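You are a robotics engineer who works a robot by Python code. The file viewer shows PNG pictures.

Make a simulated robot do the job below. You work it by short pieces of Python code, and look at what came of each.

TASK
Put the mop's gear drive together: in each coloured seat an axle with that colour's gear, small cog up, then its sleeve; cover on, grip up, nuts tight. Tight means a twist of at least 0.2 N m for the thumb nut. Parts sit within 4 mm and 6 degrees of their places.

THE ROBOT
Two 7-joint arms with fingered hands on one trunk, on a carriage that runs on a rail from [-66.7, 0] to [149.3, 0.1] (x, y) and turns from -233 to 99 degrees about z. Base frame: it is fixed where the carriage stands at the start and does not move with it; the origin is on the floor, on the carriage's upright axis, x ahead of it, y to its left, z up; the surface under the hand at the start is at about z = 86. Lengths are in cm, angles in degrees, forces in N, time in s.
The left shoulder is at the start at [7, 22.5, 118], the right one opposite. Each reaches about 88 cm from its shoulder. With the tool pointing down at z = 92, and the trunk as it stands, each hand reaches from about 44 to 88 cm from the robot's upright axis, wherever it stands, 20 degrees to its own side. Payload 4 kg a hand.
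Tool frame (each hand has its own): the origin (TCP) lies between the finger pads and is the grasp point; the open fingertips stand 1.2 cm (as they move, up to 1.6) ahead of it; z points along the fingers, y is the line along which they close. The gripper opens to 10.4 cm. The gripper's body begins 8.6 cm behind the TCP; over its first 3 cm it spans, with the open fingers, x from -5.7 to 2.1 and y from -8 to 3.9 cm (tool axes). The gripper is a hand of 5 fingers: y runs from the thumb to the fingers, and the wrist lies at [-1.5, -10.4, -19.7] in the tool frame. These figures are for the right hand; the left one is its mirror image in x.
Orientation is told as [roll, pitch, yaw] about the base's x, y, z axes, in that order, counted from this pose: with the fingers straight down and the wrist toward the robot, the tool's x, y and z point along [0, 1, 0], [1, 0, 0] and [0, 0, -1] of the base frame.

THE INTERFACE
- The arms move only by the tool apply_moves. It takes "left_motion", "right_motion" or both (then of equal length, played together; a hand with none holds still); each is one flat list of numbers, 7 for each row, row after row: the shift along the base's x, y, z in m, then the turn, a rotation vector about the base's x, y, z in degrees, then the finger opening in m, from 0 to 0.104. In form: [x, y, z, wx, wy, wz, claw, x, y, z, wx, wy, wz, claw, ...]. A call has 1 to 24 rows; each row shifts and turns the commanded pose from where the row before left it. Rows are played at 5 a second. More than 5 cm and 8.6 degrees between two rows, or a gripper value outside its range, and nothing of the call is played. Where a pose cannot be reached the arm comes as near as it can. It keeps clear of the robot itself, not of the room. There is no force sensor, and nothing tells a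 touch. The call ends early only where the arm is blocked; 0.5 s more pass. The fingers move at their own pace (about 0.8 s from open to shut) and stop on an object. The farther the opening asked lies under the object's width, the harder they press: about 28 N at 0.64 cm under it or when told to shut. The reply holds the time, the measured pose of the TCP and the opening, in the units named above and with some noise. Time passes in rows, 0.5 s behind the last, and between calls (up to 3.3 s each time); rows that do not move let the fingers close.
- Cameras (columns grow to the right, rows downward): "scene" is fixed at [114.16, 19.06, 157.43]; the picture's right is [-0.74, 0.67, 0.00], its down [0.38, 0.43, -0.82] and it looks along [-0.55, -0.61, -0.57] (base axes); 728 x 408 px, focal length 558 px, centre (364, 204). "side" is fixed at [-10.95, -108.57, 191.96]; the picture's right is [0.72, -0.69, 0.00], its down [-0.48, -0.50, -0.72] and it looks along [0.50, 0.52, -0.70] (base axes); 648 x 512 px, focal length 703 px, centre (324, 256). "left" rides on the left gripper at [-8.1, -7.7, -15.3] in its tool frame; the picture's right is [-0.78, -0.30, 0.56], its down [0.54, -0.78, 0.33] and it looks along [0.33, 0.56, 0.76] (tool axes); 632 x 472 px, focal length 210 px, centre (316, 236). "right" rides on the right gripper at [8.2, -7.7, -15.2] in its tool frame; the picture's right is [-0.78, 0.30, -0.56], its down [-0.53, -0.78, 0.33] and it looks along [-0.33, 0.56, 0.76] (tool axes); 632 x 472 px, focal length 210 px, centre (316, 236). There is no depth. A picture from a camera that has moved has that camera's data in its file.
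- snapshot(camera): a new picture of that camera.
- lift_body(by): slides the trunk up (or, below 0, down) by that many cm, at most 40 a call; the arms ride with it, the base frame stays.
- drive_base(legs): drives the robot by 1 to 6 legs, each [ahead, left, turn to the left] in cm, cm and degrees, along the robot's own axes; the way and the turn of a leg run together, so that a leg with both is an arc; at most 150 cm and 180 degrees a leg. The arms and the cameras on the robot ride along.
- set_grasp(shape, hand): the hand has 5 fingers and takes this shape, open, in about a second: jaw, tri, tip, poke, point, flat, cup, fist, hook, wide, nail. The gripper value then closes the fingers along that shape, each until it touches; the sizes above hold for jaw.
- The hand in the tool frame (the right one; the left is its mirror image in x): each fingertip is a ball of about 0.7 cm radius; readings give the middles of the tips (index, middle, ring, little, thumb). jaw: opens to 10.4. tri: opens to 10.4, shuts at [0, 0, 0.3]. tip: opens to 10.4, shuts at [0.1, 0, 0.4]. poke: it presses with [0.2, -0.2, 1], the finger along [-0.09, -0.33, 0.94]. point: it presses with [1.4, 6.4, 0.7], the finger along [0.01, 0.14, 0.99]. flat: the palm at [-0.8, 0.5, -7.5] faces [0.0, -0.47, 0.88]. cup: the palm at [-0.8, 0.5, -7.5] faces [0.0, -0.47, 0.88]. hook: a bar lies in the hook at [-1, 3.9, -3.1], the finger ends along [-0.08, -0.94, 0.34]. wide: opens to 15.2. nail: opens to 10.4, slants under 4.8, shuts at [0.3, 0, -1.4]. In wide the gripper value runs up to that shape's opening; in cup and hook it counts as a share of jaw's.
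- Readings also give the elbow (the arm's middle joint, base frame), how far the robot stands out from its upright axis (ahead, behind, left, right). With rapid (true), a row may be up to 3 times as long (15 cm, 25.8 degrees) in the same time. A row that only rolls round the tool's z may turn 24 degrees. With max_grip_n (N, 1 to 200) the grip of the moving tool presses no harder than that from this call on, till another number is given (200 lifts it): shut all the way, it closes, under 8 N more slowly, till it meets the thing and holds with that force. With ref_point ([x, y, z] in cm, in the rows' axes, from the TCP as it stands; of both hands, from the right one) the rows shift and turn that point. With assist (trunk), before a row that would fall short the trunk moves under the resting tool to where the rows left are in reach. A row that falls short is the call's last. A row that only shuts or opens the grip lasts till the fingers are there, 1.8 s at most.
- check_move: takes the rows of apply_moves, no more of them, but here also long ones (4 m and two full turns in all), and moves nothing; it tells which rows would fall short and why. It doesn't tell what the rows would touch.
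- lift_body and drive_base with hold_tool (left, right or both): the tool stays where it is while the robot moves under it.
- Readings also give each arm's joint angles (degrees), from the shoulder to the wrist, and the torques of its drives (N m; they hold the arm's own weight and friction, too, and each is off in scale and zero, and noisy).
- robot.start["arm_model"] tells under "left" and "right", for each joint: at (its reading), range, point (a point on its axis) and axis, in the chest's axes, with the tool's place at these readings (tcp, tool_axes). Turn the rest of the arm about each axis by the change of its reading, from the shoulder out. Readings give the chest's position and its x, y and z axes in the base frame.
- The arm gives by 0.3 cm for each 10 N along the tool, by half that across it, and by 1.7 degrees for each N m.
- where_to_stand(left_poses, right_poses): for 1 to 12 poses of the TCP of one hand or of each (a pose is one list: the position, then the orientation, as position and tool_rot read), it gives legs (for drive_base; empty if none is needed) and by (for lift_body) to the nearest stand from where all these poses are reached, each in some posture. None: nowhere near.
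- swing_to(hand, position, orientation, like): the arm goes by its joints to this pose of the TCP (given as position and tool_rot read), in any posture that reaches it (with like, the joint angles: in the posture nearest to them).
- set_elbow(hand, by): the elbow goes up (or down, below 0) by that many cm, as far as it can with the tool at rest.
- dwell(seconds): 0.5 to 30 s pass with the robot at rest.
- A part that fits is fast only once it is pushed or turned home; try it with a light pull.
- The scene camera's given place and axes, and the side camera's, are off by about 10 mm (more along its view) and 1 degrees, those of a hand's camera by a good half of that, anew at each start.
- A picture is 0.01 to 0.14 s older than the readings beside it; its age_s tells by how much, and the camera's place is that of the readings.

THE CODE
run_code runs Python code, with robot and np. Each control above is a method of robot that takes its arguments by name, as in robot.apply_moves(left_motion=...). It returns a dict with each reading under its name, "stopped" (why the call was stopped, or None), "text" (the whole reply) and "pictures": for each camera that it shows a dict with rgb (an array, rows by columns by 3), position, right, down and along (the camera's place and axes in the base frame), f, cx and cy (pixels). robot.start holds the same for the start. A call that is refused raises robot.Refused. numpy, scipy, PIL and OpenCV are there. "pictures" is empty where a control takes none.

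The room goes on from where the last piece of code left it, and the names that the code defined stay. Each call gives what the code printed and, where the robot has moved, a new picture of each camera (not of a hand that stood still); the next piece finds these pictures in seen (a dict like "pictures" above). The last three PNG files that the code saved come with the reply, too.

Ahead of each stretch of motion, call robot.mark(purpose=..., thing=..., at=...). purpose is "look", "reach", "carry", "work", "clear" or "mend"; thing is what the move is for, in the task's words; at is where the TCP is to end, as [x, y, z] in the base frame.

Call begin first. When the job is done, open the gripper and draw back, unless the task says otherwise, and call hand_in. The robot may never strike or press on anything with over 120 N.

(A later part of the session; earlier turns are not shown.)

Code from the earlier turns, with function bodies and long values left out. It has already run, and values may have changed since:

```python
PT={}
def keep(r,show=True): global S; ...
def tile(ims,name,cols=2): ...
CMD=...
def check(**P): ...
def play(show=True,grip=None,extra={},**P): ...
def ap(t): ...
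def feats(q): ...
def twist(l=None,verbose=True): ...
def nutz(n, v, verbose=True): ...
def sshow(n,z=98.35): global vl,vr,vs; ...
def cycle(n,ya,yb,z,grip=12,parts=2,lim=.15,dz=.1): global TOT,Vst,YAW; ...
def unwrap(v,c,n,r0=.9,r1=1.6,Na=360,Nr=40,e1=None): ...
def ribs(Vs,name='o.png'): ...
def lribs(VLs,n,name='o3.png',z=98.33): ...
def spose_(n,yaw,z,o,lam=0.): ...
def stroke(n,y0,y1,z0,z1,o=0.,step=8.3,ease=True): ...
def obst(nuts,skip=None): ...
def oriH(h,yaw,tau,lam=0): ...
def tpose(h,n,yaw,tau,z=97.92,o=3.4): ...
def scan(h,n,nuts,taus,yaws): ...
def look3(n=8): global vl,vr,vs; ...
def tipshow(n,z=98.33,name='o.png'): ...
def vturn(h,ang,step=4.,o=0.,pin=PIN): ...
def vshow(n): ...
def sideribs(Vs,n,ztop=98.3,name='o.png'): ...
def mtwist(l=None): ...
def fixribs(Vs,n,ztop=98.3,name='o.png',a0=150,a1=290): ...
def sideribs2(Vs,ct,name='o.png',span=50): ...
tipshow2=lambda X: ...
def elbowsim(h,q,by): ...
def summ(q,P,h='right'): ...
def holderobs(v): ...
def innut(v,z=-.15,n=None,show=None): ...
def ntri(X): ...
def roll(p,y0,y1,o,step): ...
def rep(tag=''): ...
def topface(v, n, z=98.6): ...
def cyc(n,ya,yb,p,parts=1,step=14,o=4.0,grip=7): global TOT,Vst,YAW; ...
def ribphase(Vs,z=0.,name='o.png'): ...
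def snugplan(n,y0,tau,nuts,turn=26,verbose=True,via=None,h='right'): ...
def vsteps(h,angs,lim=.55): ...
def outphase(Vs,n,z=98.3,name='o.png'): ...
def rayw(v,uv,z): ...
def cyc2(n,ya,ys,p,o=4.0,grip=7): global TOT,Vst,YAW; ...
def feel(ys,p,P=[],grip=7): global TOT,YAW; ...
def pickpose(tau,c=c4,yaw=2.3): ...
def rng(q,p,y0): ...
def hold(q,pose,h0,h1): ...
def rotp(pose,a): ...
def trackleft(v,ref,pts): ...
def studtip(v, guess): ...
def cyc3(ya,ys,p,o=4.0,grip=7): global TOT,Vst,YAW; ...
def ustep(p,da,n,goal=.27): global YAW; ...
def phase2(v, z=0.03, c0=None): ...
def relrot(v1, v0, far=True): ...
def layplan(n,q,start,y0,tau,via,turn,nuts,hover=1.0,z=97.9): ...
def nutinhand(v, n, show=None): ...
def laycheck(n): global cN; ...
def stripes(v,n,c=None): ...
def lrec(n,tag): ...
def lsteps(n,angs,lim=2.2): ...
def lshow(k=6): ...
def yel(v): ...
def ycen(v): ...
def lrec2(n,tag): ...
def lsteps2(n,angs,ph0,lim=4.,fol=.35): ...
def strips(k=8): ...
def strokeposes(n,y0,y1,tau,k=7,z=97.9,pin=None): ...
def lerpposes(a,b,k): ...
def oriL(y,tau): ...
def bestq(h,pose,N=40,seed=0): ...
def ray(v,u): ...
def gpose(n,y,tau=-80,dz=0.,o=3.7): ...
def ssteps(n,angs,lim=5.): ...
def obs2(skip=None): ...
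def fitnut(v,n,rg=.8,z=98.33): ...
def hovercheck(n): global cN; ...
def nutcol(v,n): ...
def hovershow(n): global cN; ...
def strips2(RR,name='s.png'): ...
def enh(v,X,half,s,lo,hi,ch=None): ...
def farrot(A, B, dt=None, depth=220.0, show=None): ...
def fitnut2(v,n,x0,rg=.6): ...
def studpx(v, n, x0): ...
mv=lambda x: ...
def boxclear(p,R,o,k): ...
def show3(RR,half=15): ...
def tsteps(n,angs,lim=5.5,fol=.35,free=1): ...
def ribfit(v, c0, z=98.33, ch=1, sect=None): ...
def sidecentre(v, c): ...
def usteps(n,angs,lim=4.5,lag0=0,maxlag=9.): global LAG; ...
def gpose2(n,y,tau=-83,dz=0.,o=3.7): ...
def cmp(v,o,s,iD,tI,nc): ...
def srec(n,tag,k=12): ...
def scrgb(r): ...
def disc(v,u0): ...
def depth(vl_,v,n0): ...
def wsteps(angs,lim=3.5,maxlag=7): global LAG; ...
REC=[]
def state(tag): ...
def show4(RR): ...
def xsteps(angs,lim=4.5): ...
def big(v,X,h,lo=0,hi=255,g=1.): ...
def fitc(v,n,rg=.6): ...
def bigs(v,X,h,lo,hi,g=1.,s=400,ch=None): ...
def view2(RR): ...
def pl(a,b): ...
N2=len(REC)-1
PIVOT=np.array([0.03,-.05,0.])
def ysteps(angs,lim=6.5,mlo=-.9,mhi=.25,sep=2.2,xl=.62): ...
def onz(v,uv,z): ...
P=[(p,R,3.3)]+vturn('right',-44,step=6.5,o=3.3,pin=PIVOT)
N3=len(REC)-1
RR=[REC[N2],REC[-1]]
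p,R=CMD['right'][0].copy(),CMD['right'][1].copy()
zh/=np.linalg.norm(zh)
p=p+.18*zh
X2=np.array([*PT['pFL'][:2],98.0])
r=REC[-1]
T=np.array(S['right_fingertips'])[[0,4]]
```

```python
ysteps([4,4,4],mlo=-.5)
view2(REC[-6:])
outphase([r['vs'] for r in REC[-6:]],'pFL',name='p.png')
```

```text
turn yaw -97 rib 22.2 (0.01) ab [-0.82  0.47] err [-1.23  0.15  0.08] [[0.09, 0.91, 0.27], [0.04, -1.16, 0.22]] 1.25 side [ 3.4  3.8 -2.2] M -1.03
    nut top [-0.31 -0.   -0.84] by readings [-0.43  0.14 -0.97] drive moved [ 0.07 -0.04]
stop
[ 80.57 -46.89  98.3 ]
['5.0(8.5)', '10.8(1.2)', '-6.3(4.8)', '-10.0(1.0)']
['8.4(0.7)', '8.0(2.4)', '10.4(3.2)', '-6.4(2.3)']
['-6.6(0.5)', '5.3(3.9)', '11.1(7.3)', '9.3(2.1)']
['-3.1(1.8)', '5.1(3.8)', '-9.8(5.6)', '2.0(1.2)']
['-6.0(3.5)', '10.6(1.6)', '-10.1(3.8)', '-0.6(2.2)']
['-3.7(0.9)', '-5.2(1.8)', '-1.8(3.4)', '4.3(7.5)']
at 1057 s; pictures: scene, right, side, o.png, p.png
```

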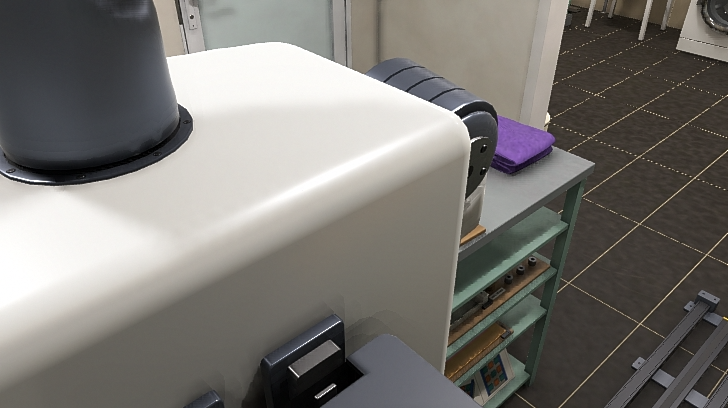

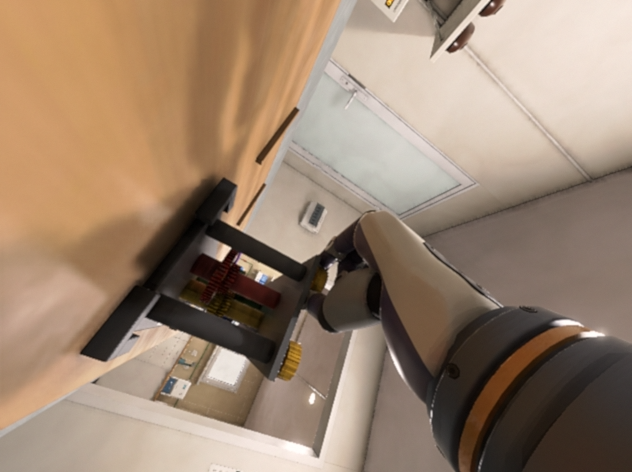

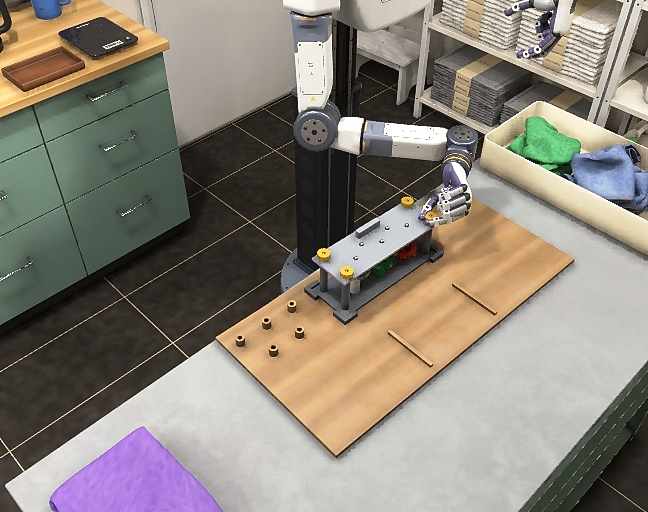

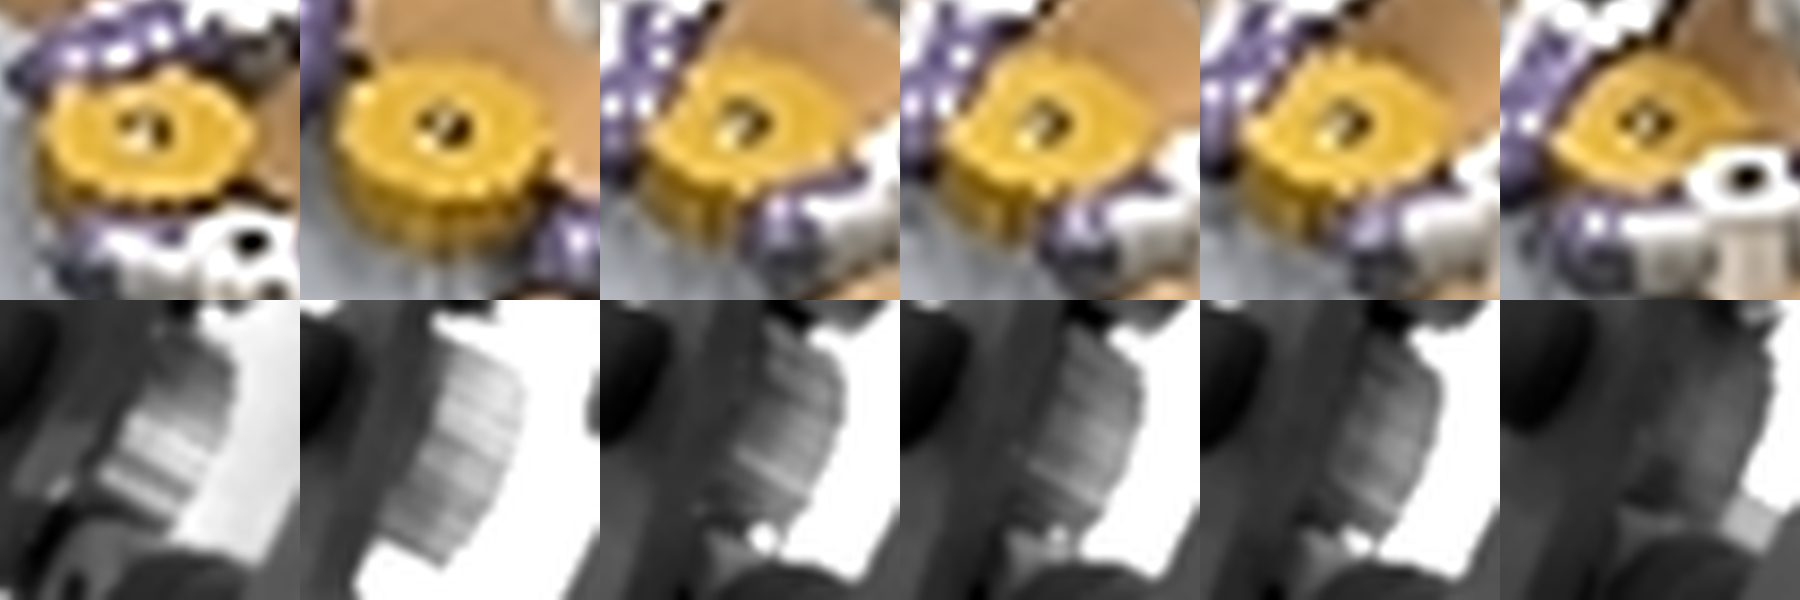

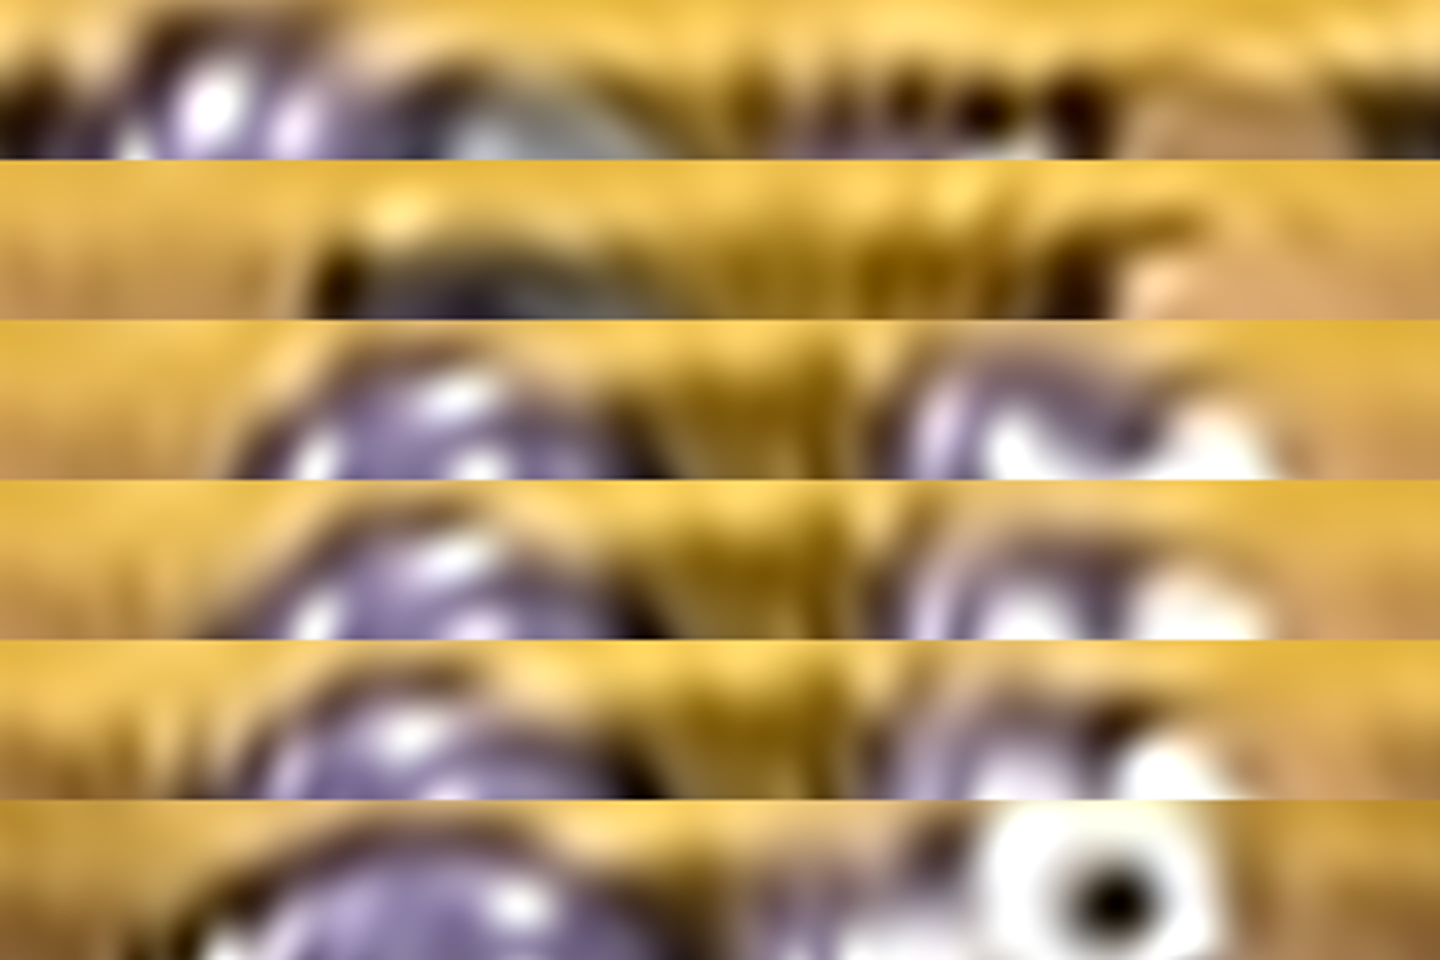

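```python
robot.mark(purpose="clear",thing="thumb nut",at=[80.5,-46.8,97.8])
p,R=CMD['right'][0].copy(),CMD['right'][1].copy()
P=[(p,R,3.3)]+vturn('right',-12,step=6,o=3.3,pin=PIVOT)
play(right=P,show=False);state('open');N4=len(REC)-1
RR=[REC[N2],REC[N3],REC[-1]]
tile([bigs(r['vs'],X2,9,0,255) for r in RR]+[bigs(r['v'],X2,19,10,180,ch=0) for r in RR],'o.png',cols=len(RR))
outphase([r['vs'] for r in RR],'pFL',name='p.png')
for n in ('pFL','pNL'):
    print(n,[(fitc(r['vs'],n,.3)[:2].round(2).tolist()) for r in RR])
```

```text
open yaw -85 rib 21.7 (0.01) ab [-0.4   0.19] err [-0.59  0.21 -0.06] [[0.14, 2.26, 0.45], [0.01, -2.34, 0.34]] 3.29 side [ 0.3 -0.  -0. ] M -0.00
    nut top [-0.5   0.02  0.09] by readings [-0.7   0.15 -0.08] drive moved [-0.02 -0.  ]
[ 80.64 -46.74  98.3 ]
['9.5(3.5)', '9.6(2.0)', '-8.0(7.8)', '-9.6(1.5)']
['6.6(2.0)', '-10.7(2.3)', '-9.0(4.4)', '11.0(2.3)']
['8.2(2.3)', '9.8(2.5)', '4.5(5.2)', '11.1(0.3)']
pFL [[80.6, -46.78], [80.5, -46.82], [80.5, -46.82]]
pNL [[80.89, -40.4], [80.81, -40.44], [80.79, -40.4]]
at 1059 s; pictures: scene, right, side, o.png, p.png
```

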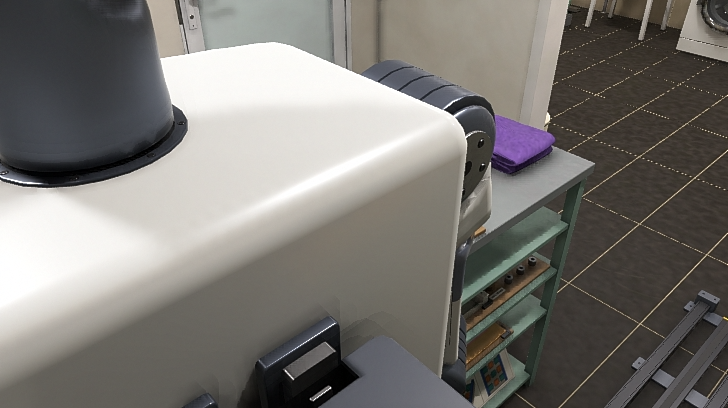

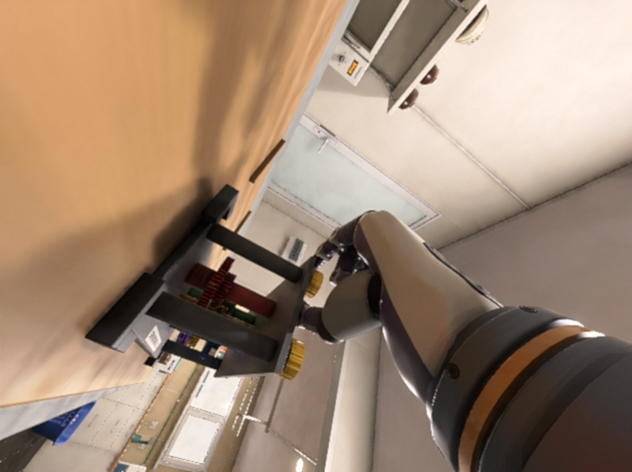

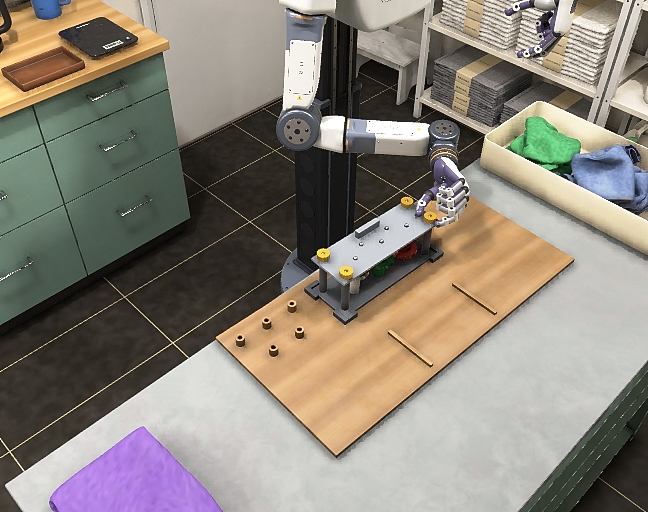

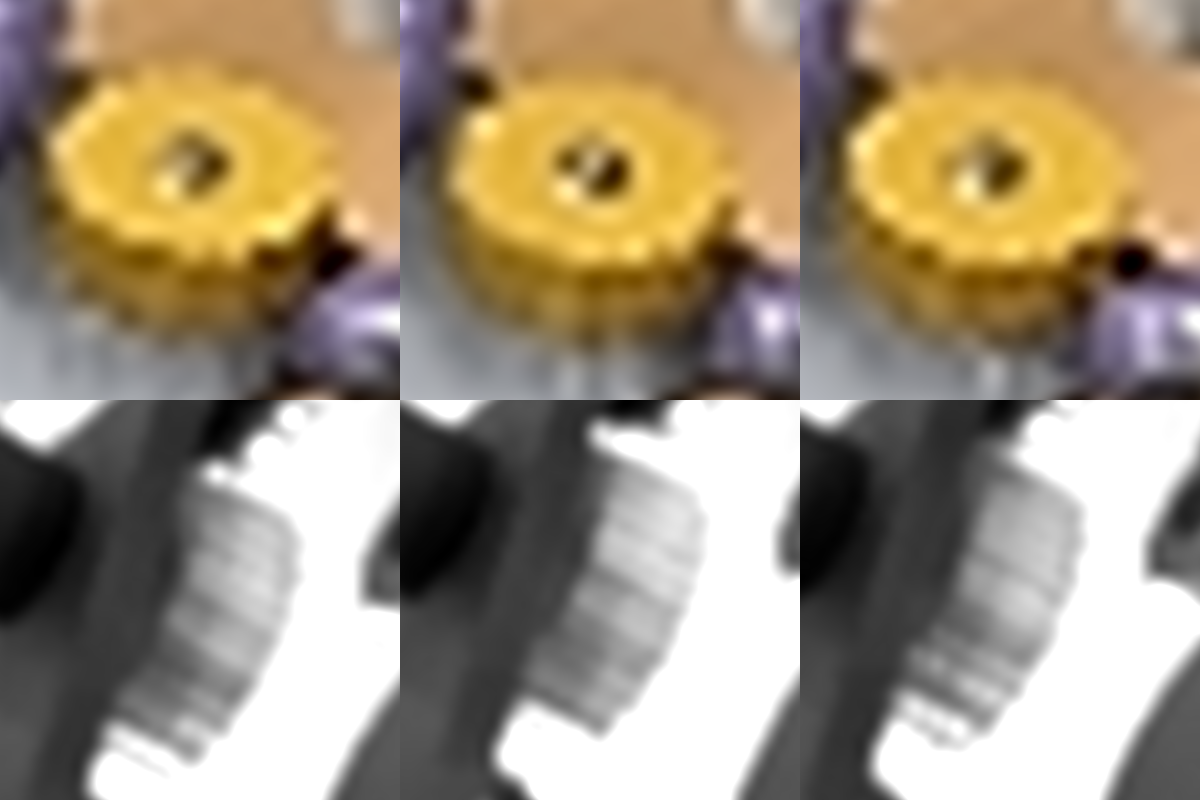

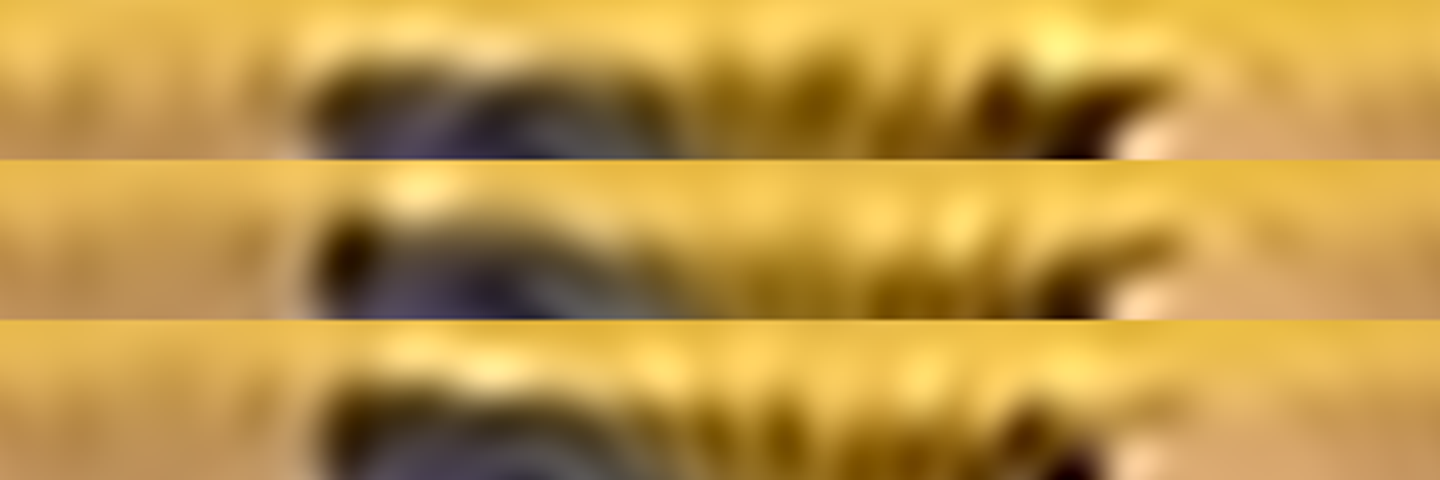

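```python
robot.mark(purpose="work",thing="thumb nut",at=[80.5,-46.8,97.8])
p,R=CMD['right'][0].copy(),CMD['right'][1].copy()
play(right=[(p,R,0),(p,R,0)],grip=15,show=False);state('15 N')
r=REC[-1];T=np.array(S['right_fingertips'])[[0,4]]
if -.3<r['M']<.2 and T[0,1]-T[1,1]>2.3 and np.abs(T[:,0]).max()<.45: ysteps([3,3],mlo=-.6)
view2(REC[N4:])
outphase([r['vs'] for r in REC[N4:]],'pFL',name='p.png')
```

```text
15 N yaw -85 rib 20.8 (0.03) ab [-0.46 -0.02] err [-0.19  0.17  0.17] [[0.1, 1.35, 0.28], [-0.08, -1.42, 0.19]] 2.07 side [-0.  -1.3  0.7] M 0.33
    nut top [-0.4   0.02  0.37] by readings [-0.61  0.12  0.21] drive moved [-0.02  0.  ]
[ 80.54 -46.79  98.3 ]
['6.3(2.0)', '5.4(2.0)', '4.4(6.0)', '-5.6(0.3)']
['-3.1(1.0)', '5.2(0.4)', '10.6(4.2)', '-7.8(1.5)']
at 1060 s; pictures: scene, right, side, o.png, p.png
```

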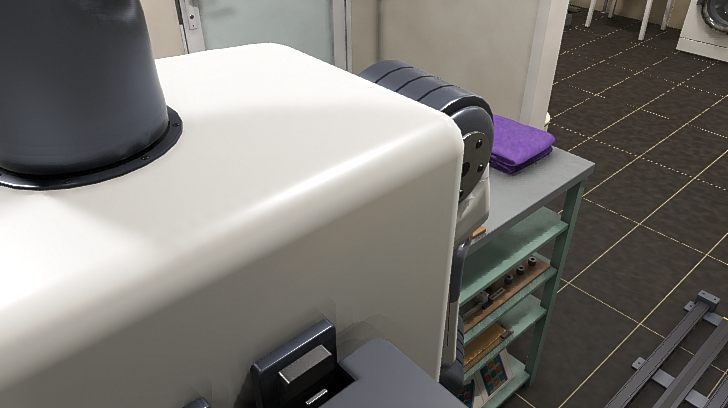

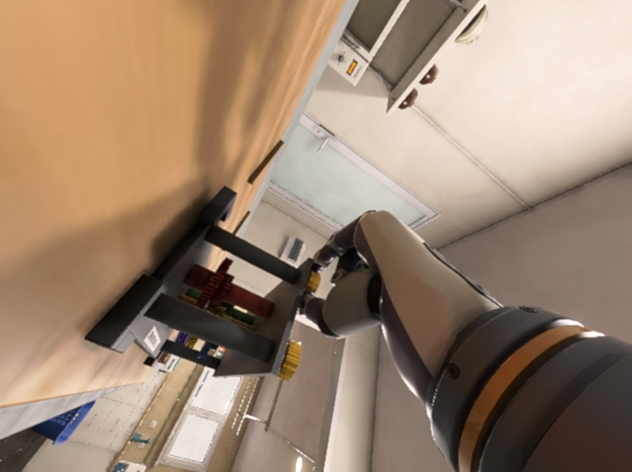

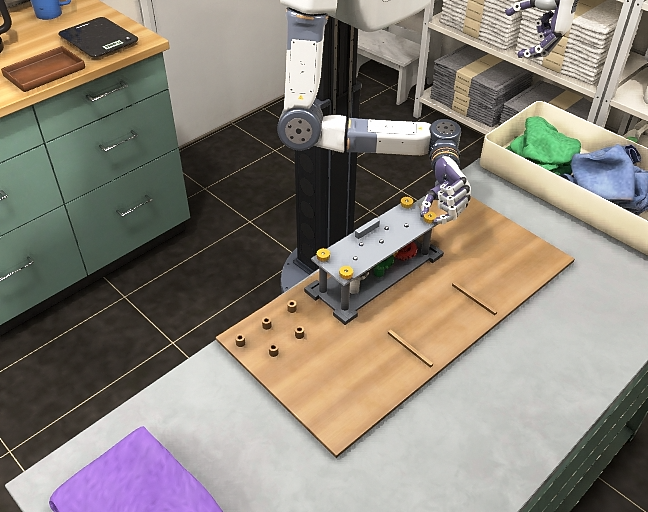

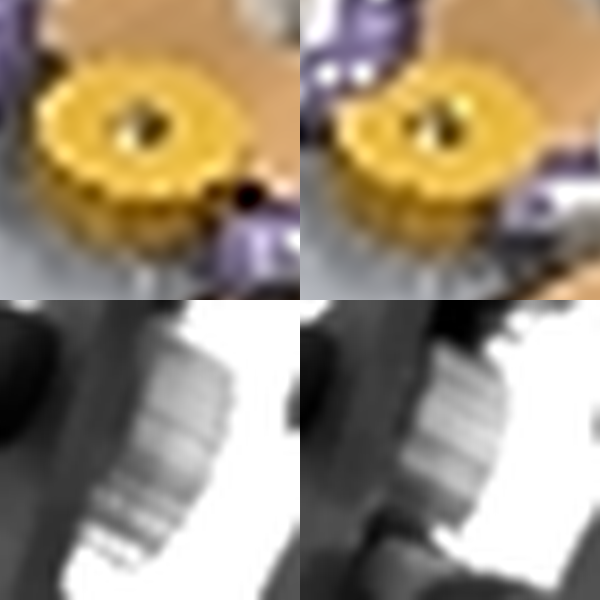

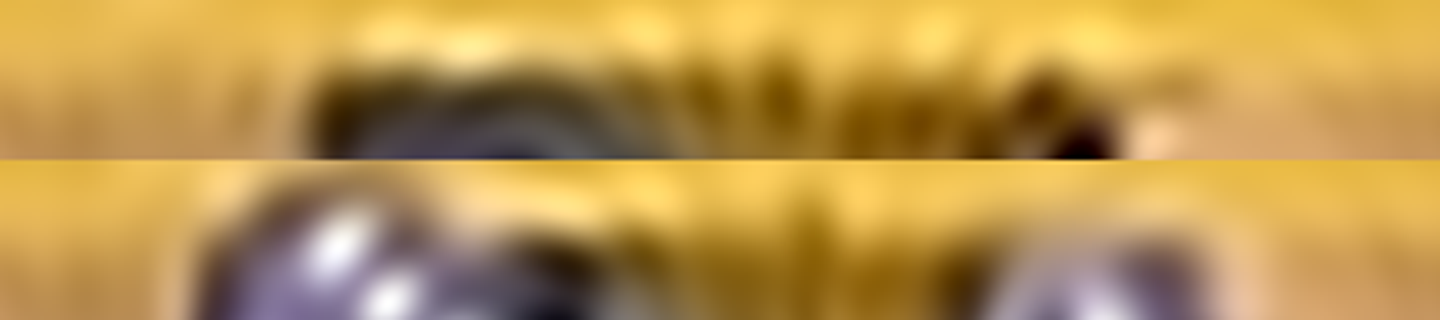

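```python
ysteps([3,3],mlo=-.6,mhi=.6)
view2(REC[N4:])
outphase([r['vs'] for r in REC[N4:]],'pFL',name='p.png')
```

```text
turn yaw -88 rib 20.6 (0.03) ab [-0.4  -0.01] err [-0.1   0.05  0.05] [[0.09, 1.15, 0.35], [0.09, -1.54, 0.25]] 1.69 side [ 0.8 -3.8  1.9] M 0.93
    nut top [-0.48 -0.11  0.47] by readings [-0.57  0.13  0.31] drive moved [-0.02  0.01]
stop
[ 80.54 -46.79  98.3 ]
['6.3(2.0)', '5.4(2.0)', '4.4(6.0)', '-5.6(0.3)']
['-3.1(1.0)', '5.2(0.4)', '10.6(4.2)', '-7.8(1.5)']
['-9.6(3.6)', '6.7(2.1)', '-11.1(5.4)', '-5.3(1.6)']
at 1062 s; pictures: scene, right, side, o.png, p.png
```

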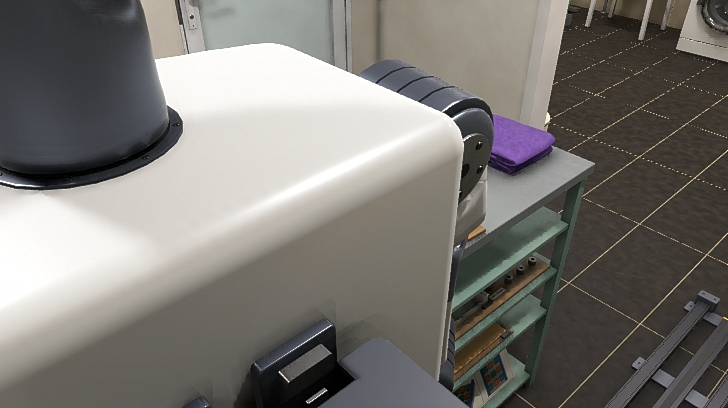

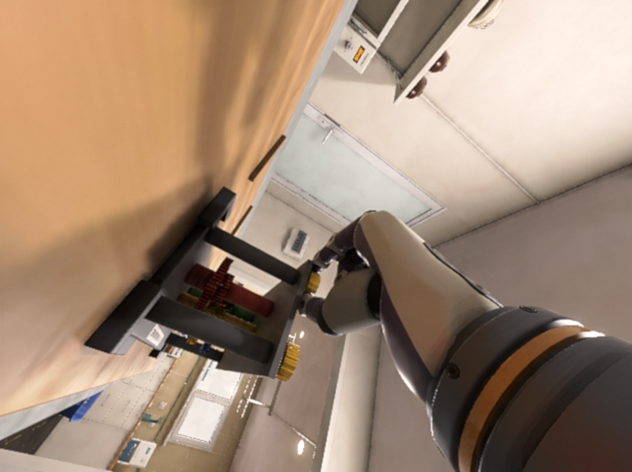

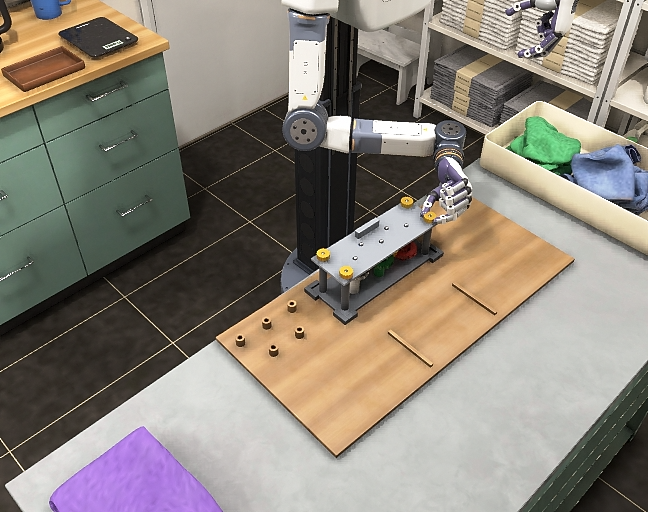

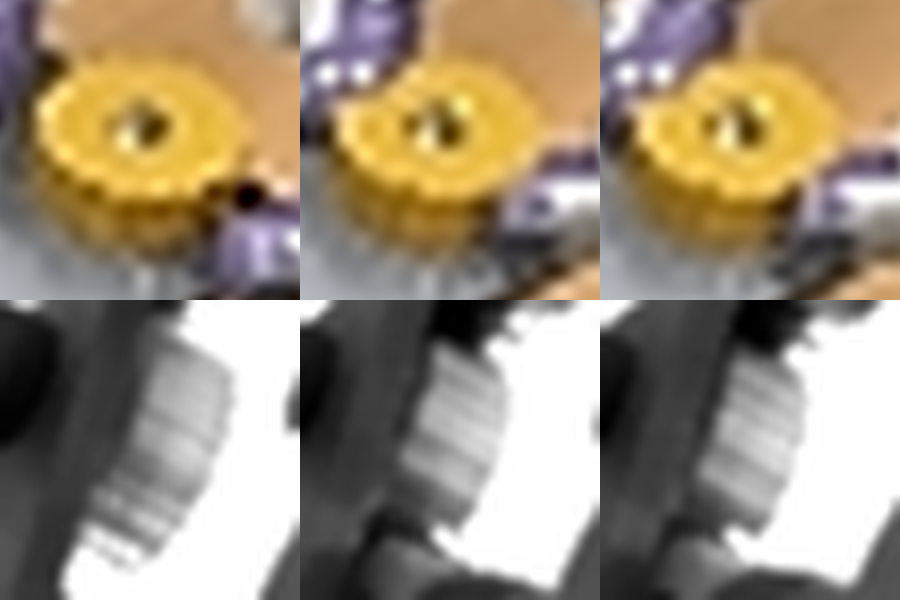

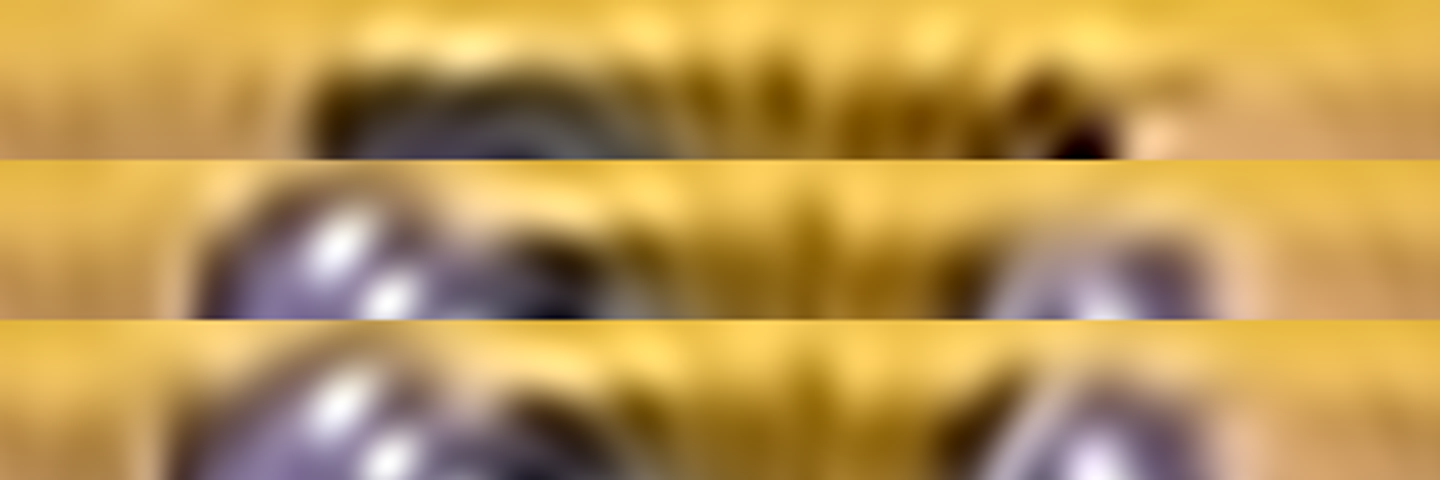

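```python
P=vturn('right',3,step=1.5,pin=PIVOT)
zh=P[-1][1][:,2]*[1,1,0];zh/=np.linalg.norm(zh)
P=[(a[0]-.15*zh*(k+1)/len(P),a[1],0) for k,a in enumerate(P)]
play(right=P,show=False);state('turn')
view2(REC[N4:])
outphase([r['vs'] for r in REC[N4:]],'pFL',name='p.png')
```

```text
turn yaw -91 rib 2.6 (0.02) ab [-0.36 -0.01] err [-0.24  0.05  0.04] [[0.11, 1.31, 0.26], [0.13, -1.6, 0.31]] 1.67 side [ 1.2 -3.6  1.8] M 0.89
    nut top [-0.44 -0.14  0.4 ] by readings [-0.62 -0.04  0.26] drive moved [-0.02  0.01]
[ 80.54 -46.79  98.3 ]
['6.3(2.0)', '5.4(2.0)', '4.4(6.0)', '-5.6(0.3)']
['-3.1(1.0)', '5.2(0.4)', '10.6(4.2)', '-7.8(1.5)']
['-9.6(3.6)', '6.7(2.1)', '-11.1(5.4)', '-5.3(1.6)']
['9.9(7.7)', '7.2(1.8)', '-11.2(5.3)', '-6.2(1.3)']
at 1062 s; pictures: scene, right, side, o.png, p.png
```

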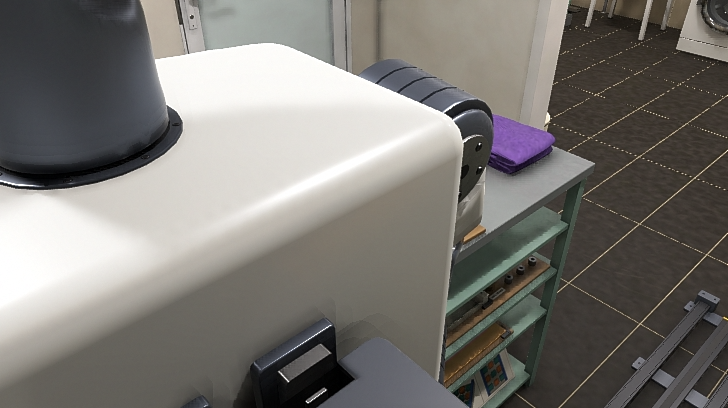

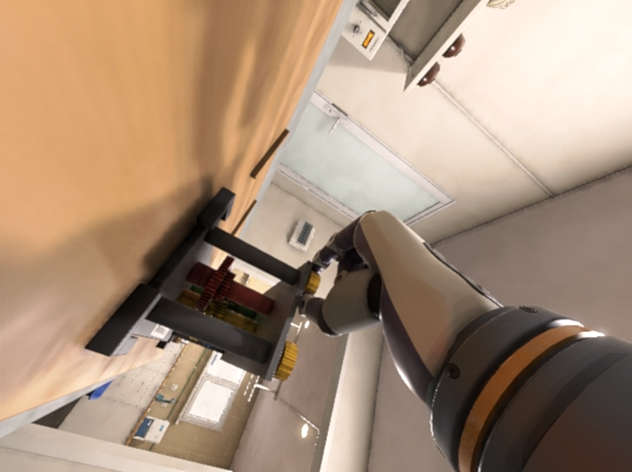

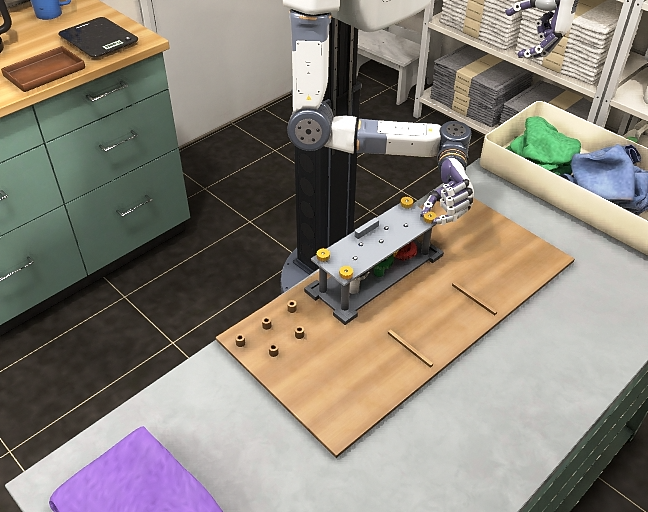

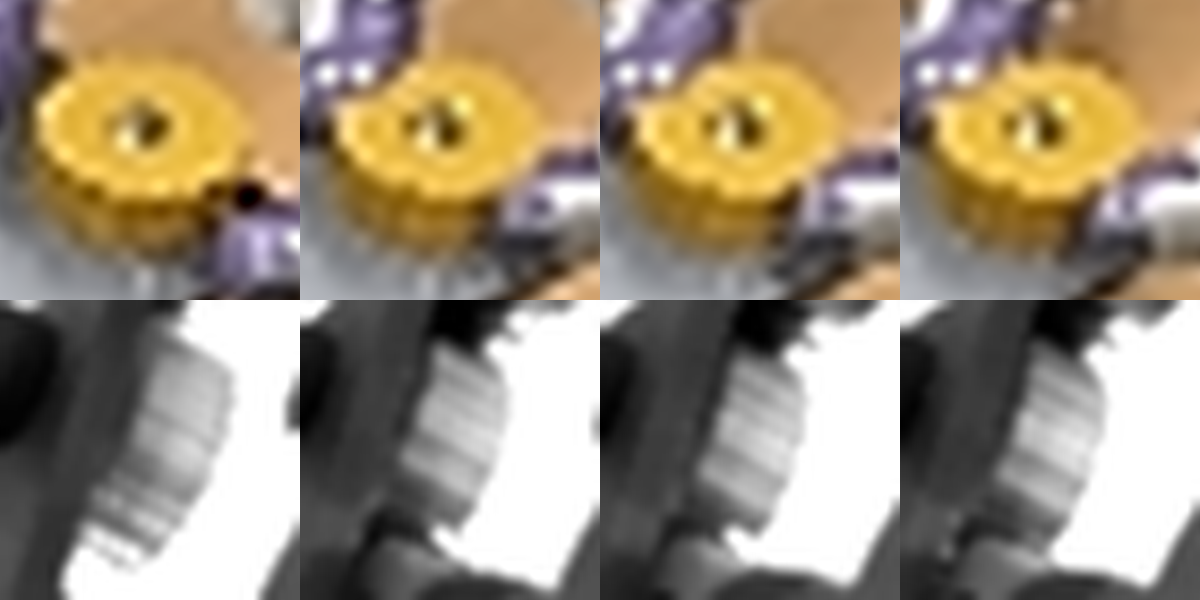

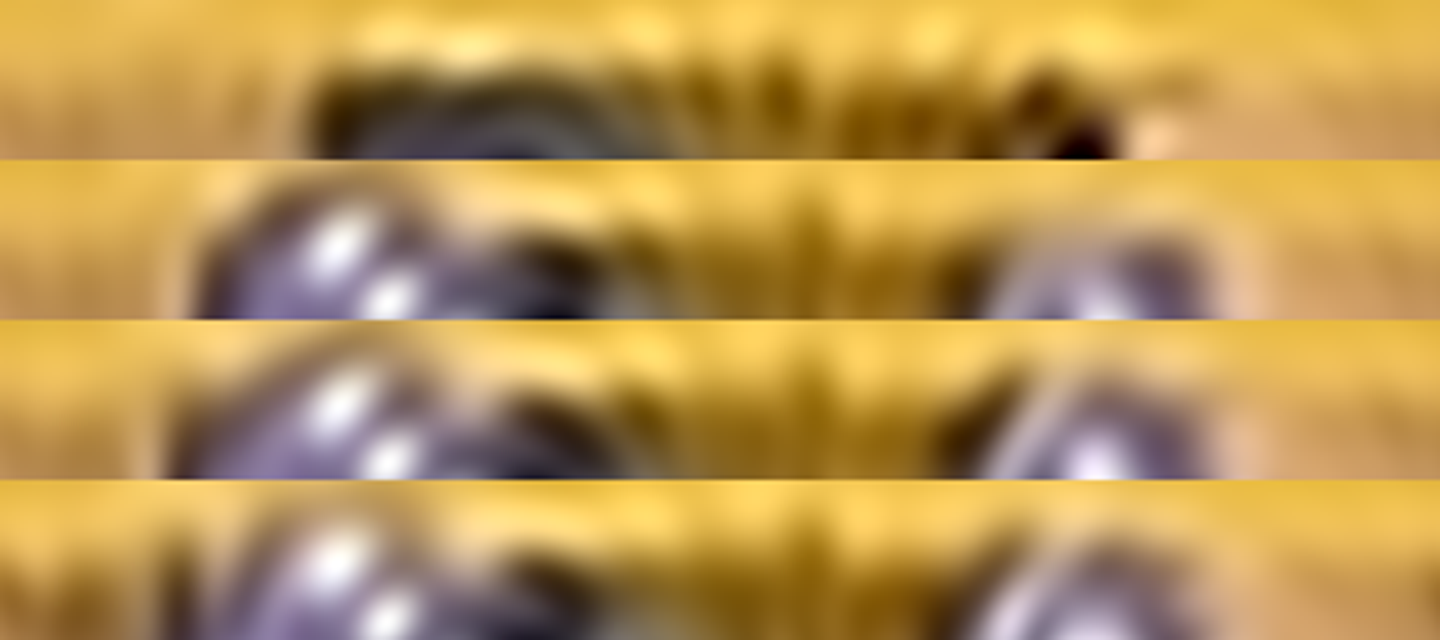

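```python
PIVOT=np.array([0.03,-.05,.15])
ysteps([3],mlo=-.6,mhi=1.2)
view2(REC[N4:])
outphase([r['vs'] for r in REC[N4:]],'pFL',name='p.png')
```

```text
turn yaw -94 rib 5.7 (0.03) ab [-0.36 -0.04] err [-0.2   0.06  0.03] [[0.11, 1.31, 0.26], [-0.04, -1.55, 0.32]] 1.62 side [ 1.1 -3.2  1.6] M 0.78
    nut top [-0.43 -0.05  0.46] by readings [-0.62 -0.02  0.34] drive moved [-0.02  0.01]
[ 80.54 -46.79  98.3 ]
['6.3(2.0)', '5.4(2.0)', '4.4(6.0)', '-5.6(0.3)']
['-3.1(1.0)', '5.2(0.4)', '10.6(4.2)', '-7.8(1.5)']
['-9.6(3.6)', '6.7(2.1)', '-11.1(5.4)', '-5.3(1.6)']
['9.9(7.7)', '7.2(1.8)', '-11.2(5.3)', '-6.2(1.3)']
['7.9(7.4)', '1.6(2.2)', '3.9(6.6)', '-6.7(0.9)']
at 1064 s; pictures: scene, right, side, o.png, p.png
```

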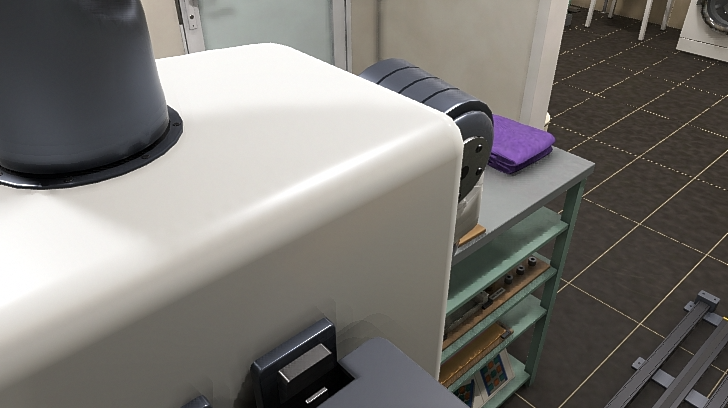

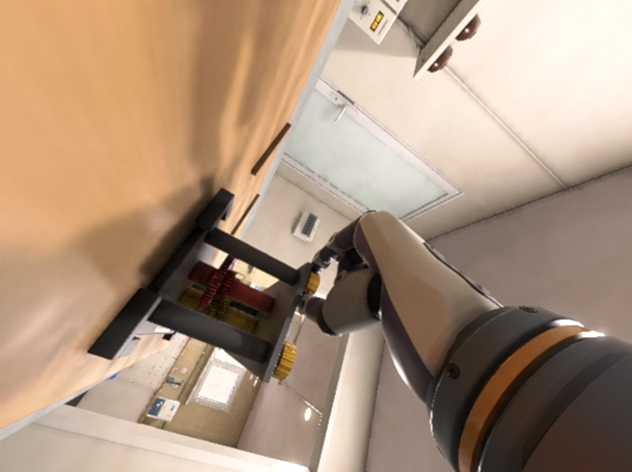

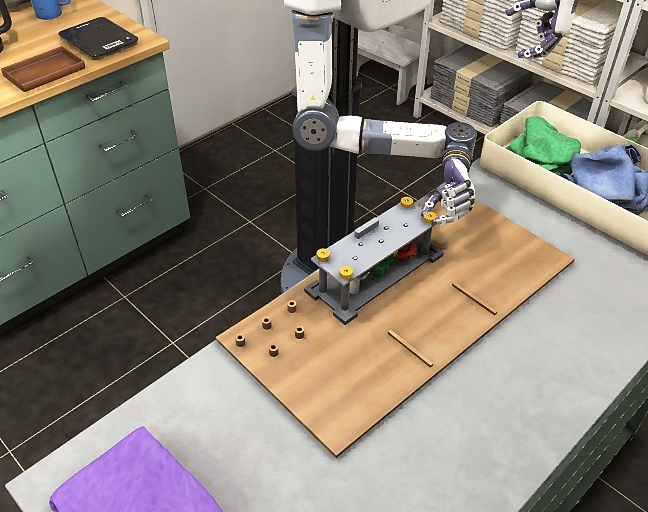

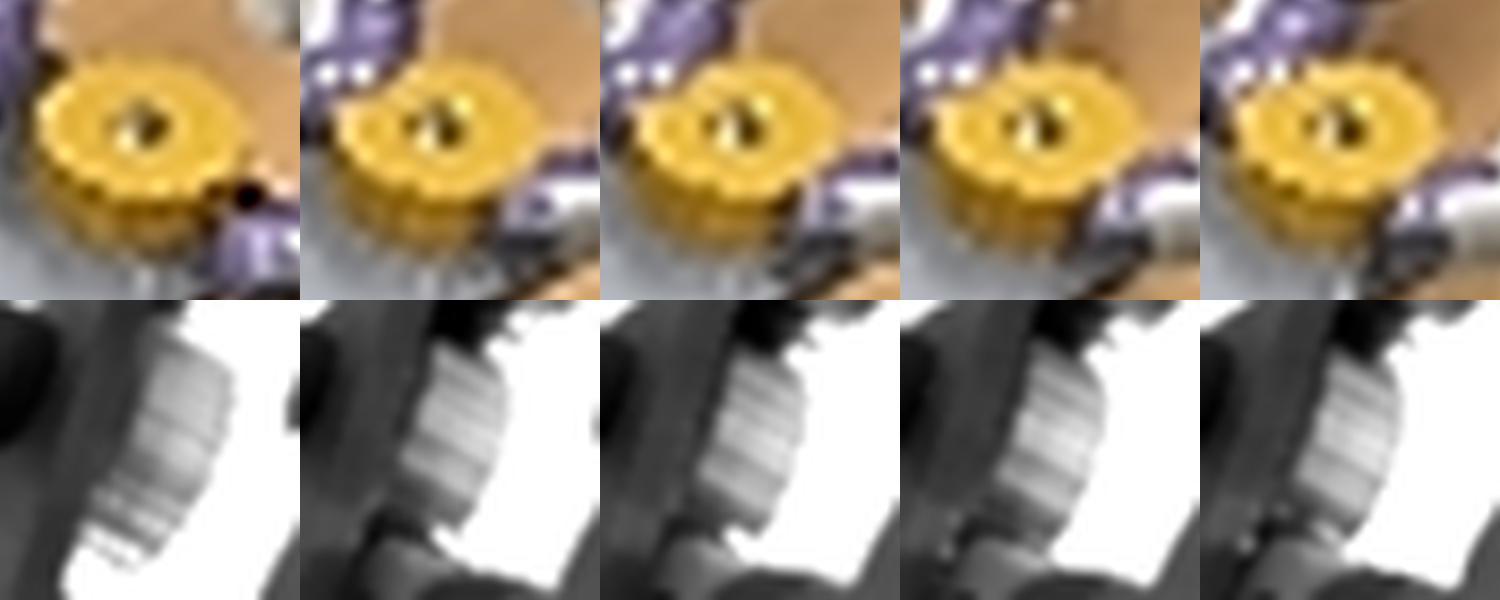

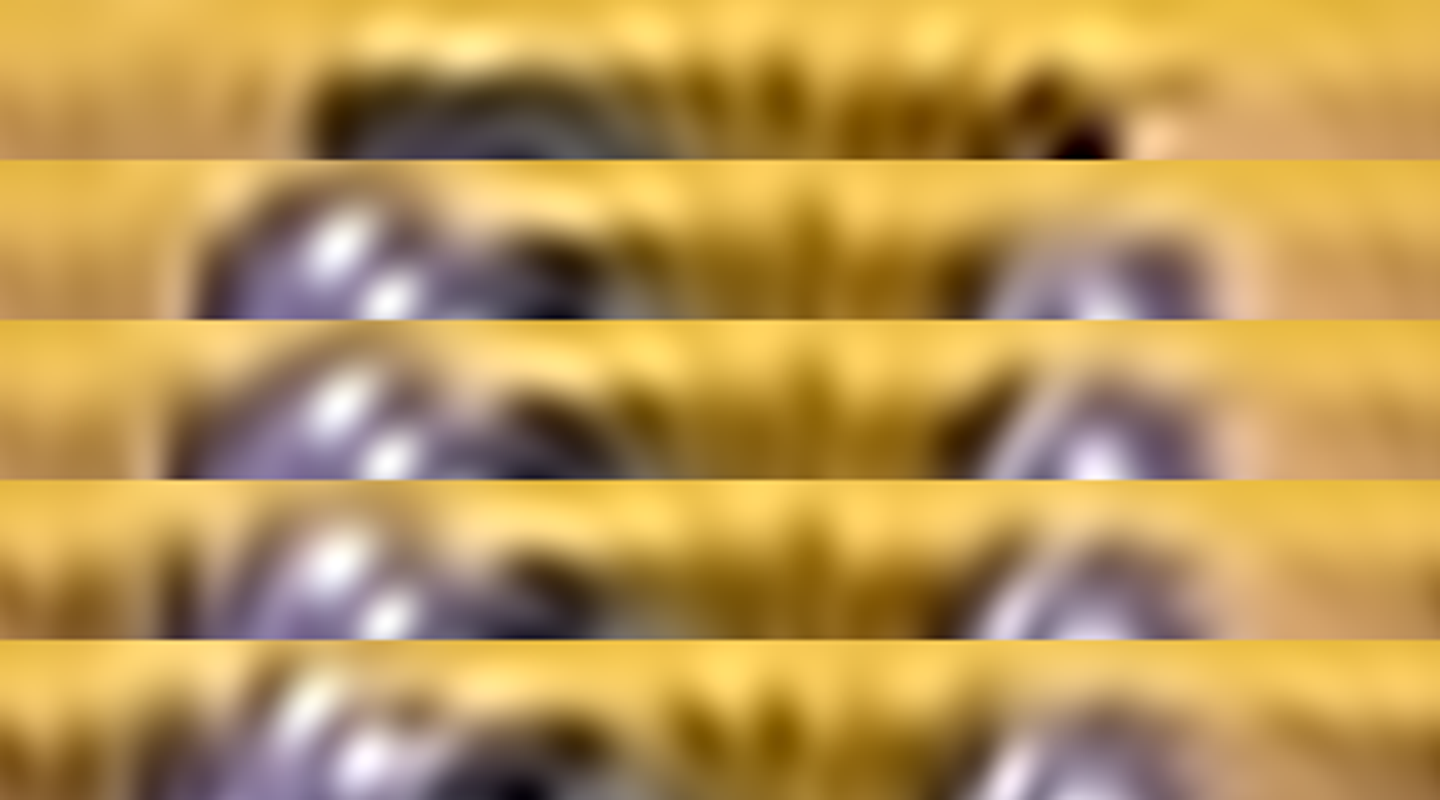

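```python
ysteps([4,4],mlo=-.6,mhi=1.15)
view2(REC[-6:])
outphase([r['vs'] for r in REC[-6:]],'pFL',name='p.png')
```

```text
turn yaw -98 rib 12.1 (0.03) ab [-0.36  0.06] err [-0.51  0.14  0.17] [[0.11, 1.31, 0.26], [0.01, -1.48, 0.15]] 1.62 side [ 0.1 -1.9  1. ] M 0.47
    nut top [-0.49 -0.17  0.29] by readings [-0.61  0.19  0.05] drive moved [-0.02  0.01]
turn yaw -102 rib 14.1 (0.04) ab [-0.36  0.05] err [-0.49  0.14  0.16] [[0.11, 1.31, 0.26], [0.01, -1.48, 0.15]] 1.62 side [ 1.3 -2.6  1.3] M 0.64
    nut top [-0.48 -0.26  0.24] by readings [-0.51  0.05  0.09] drive moved [-0.02  0.01]
[ 80.54 -46.82  98.3 ]
['-3.9(0.6)', '3.6(1.2)', '9.5(4.2)', '-7.4(1.4)']
['-8.9(3.4)', '5.5(2.6)', '10.4(5.3)', '-5.6(1.4)']
['10.6(7.5)', '5.7(2.0)', '10.3(5.1)', '-6.5(1.2)']
['8.7(7.4)', '1.4(1.7)', '3.1(6.3)', '-6.5(0.8)']
['5.2(4.8)', '-8.0(1.7)', '-0.6(6.9)', '1.9(0.7)']
['1.3(3.9)', '3.1(0.0)', '-3.2(3.4)', '1.1(2.4)']
at 1066 s; pictures: scene, right, side, o.png, p.png
```

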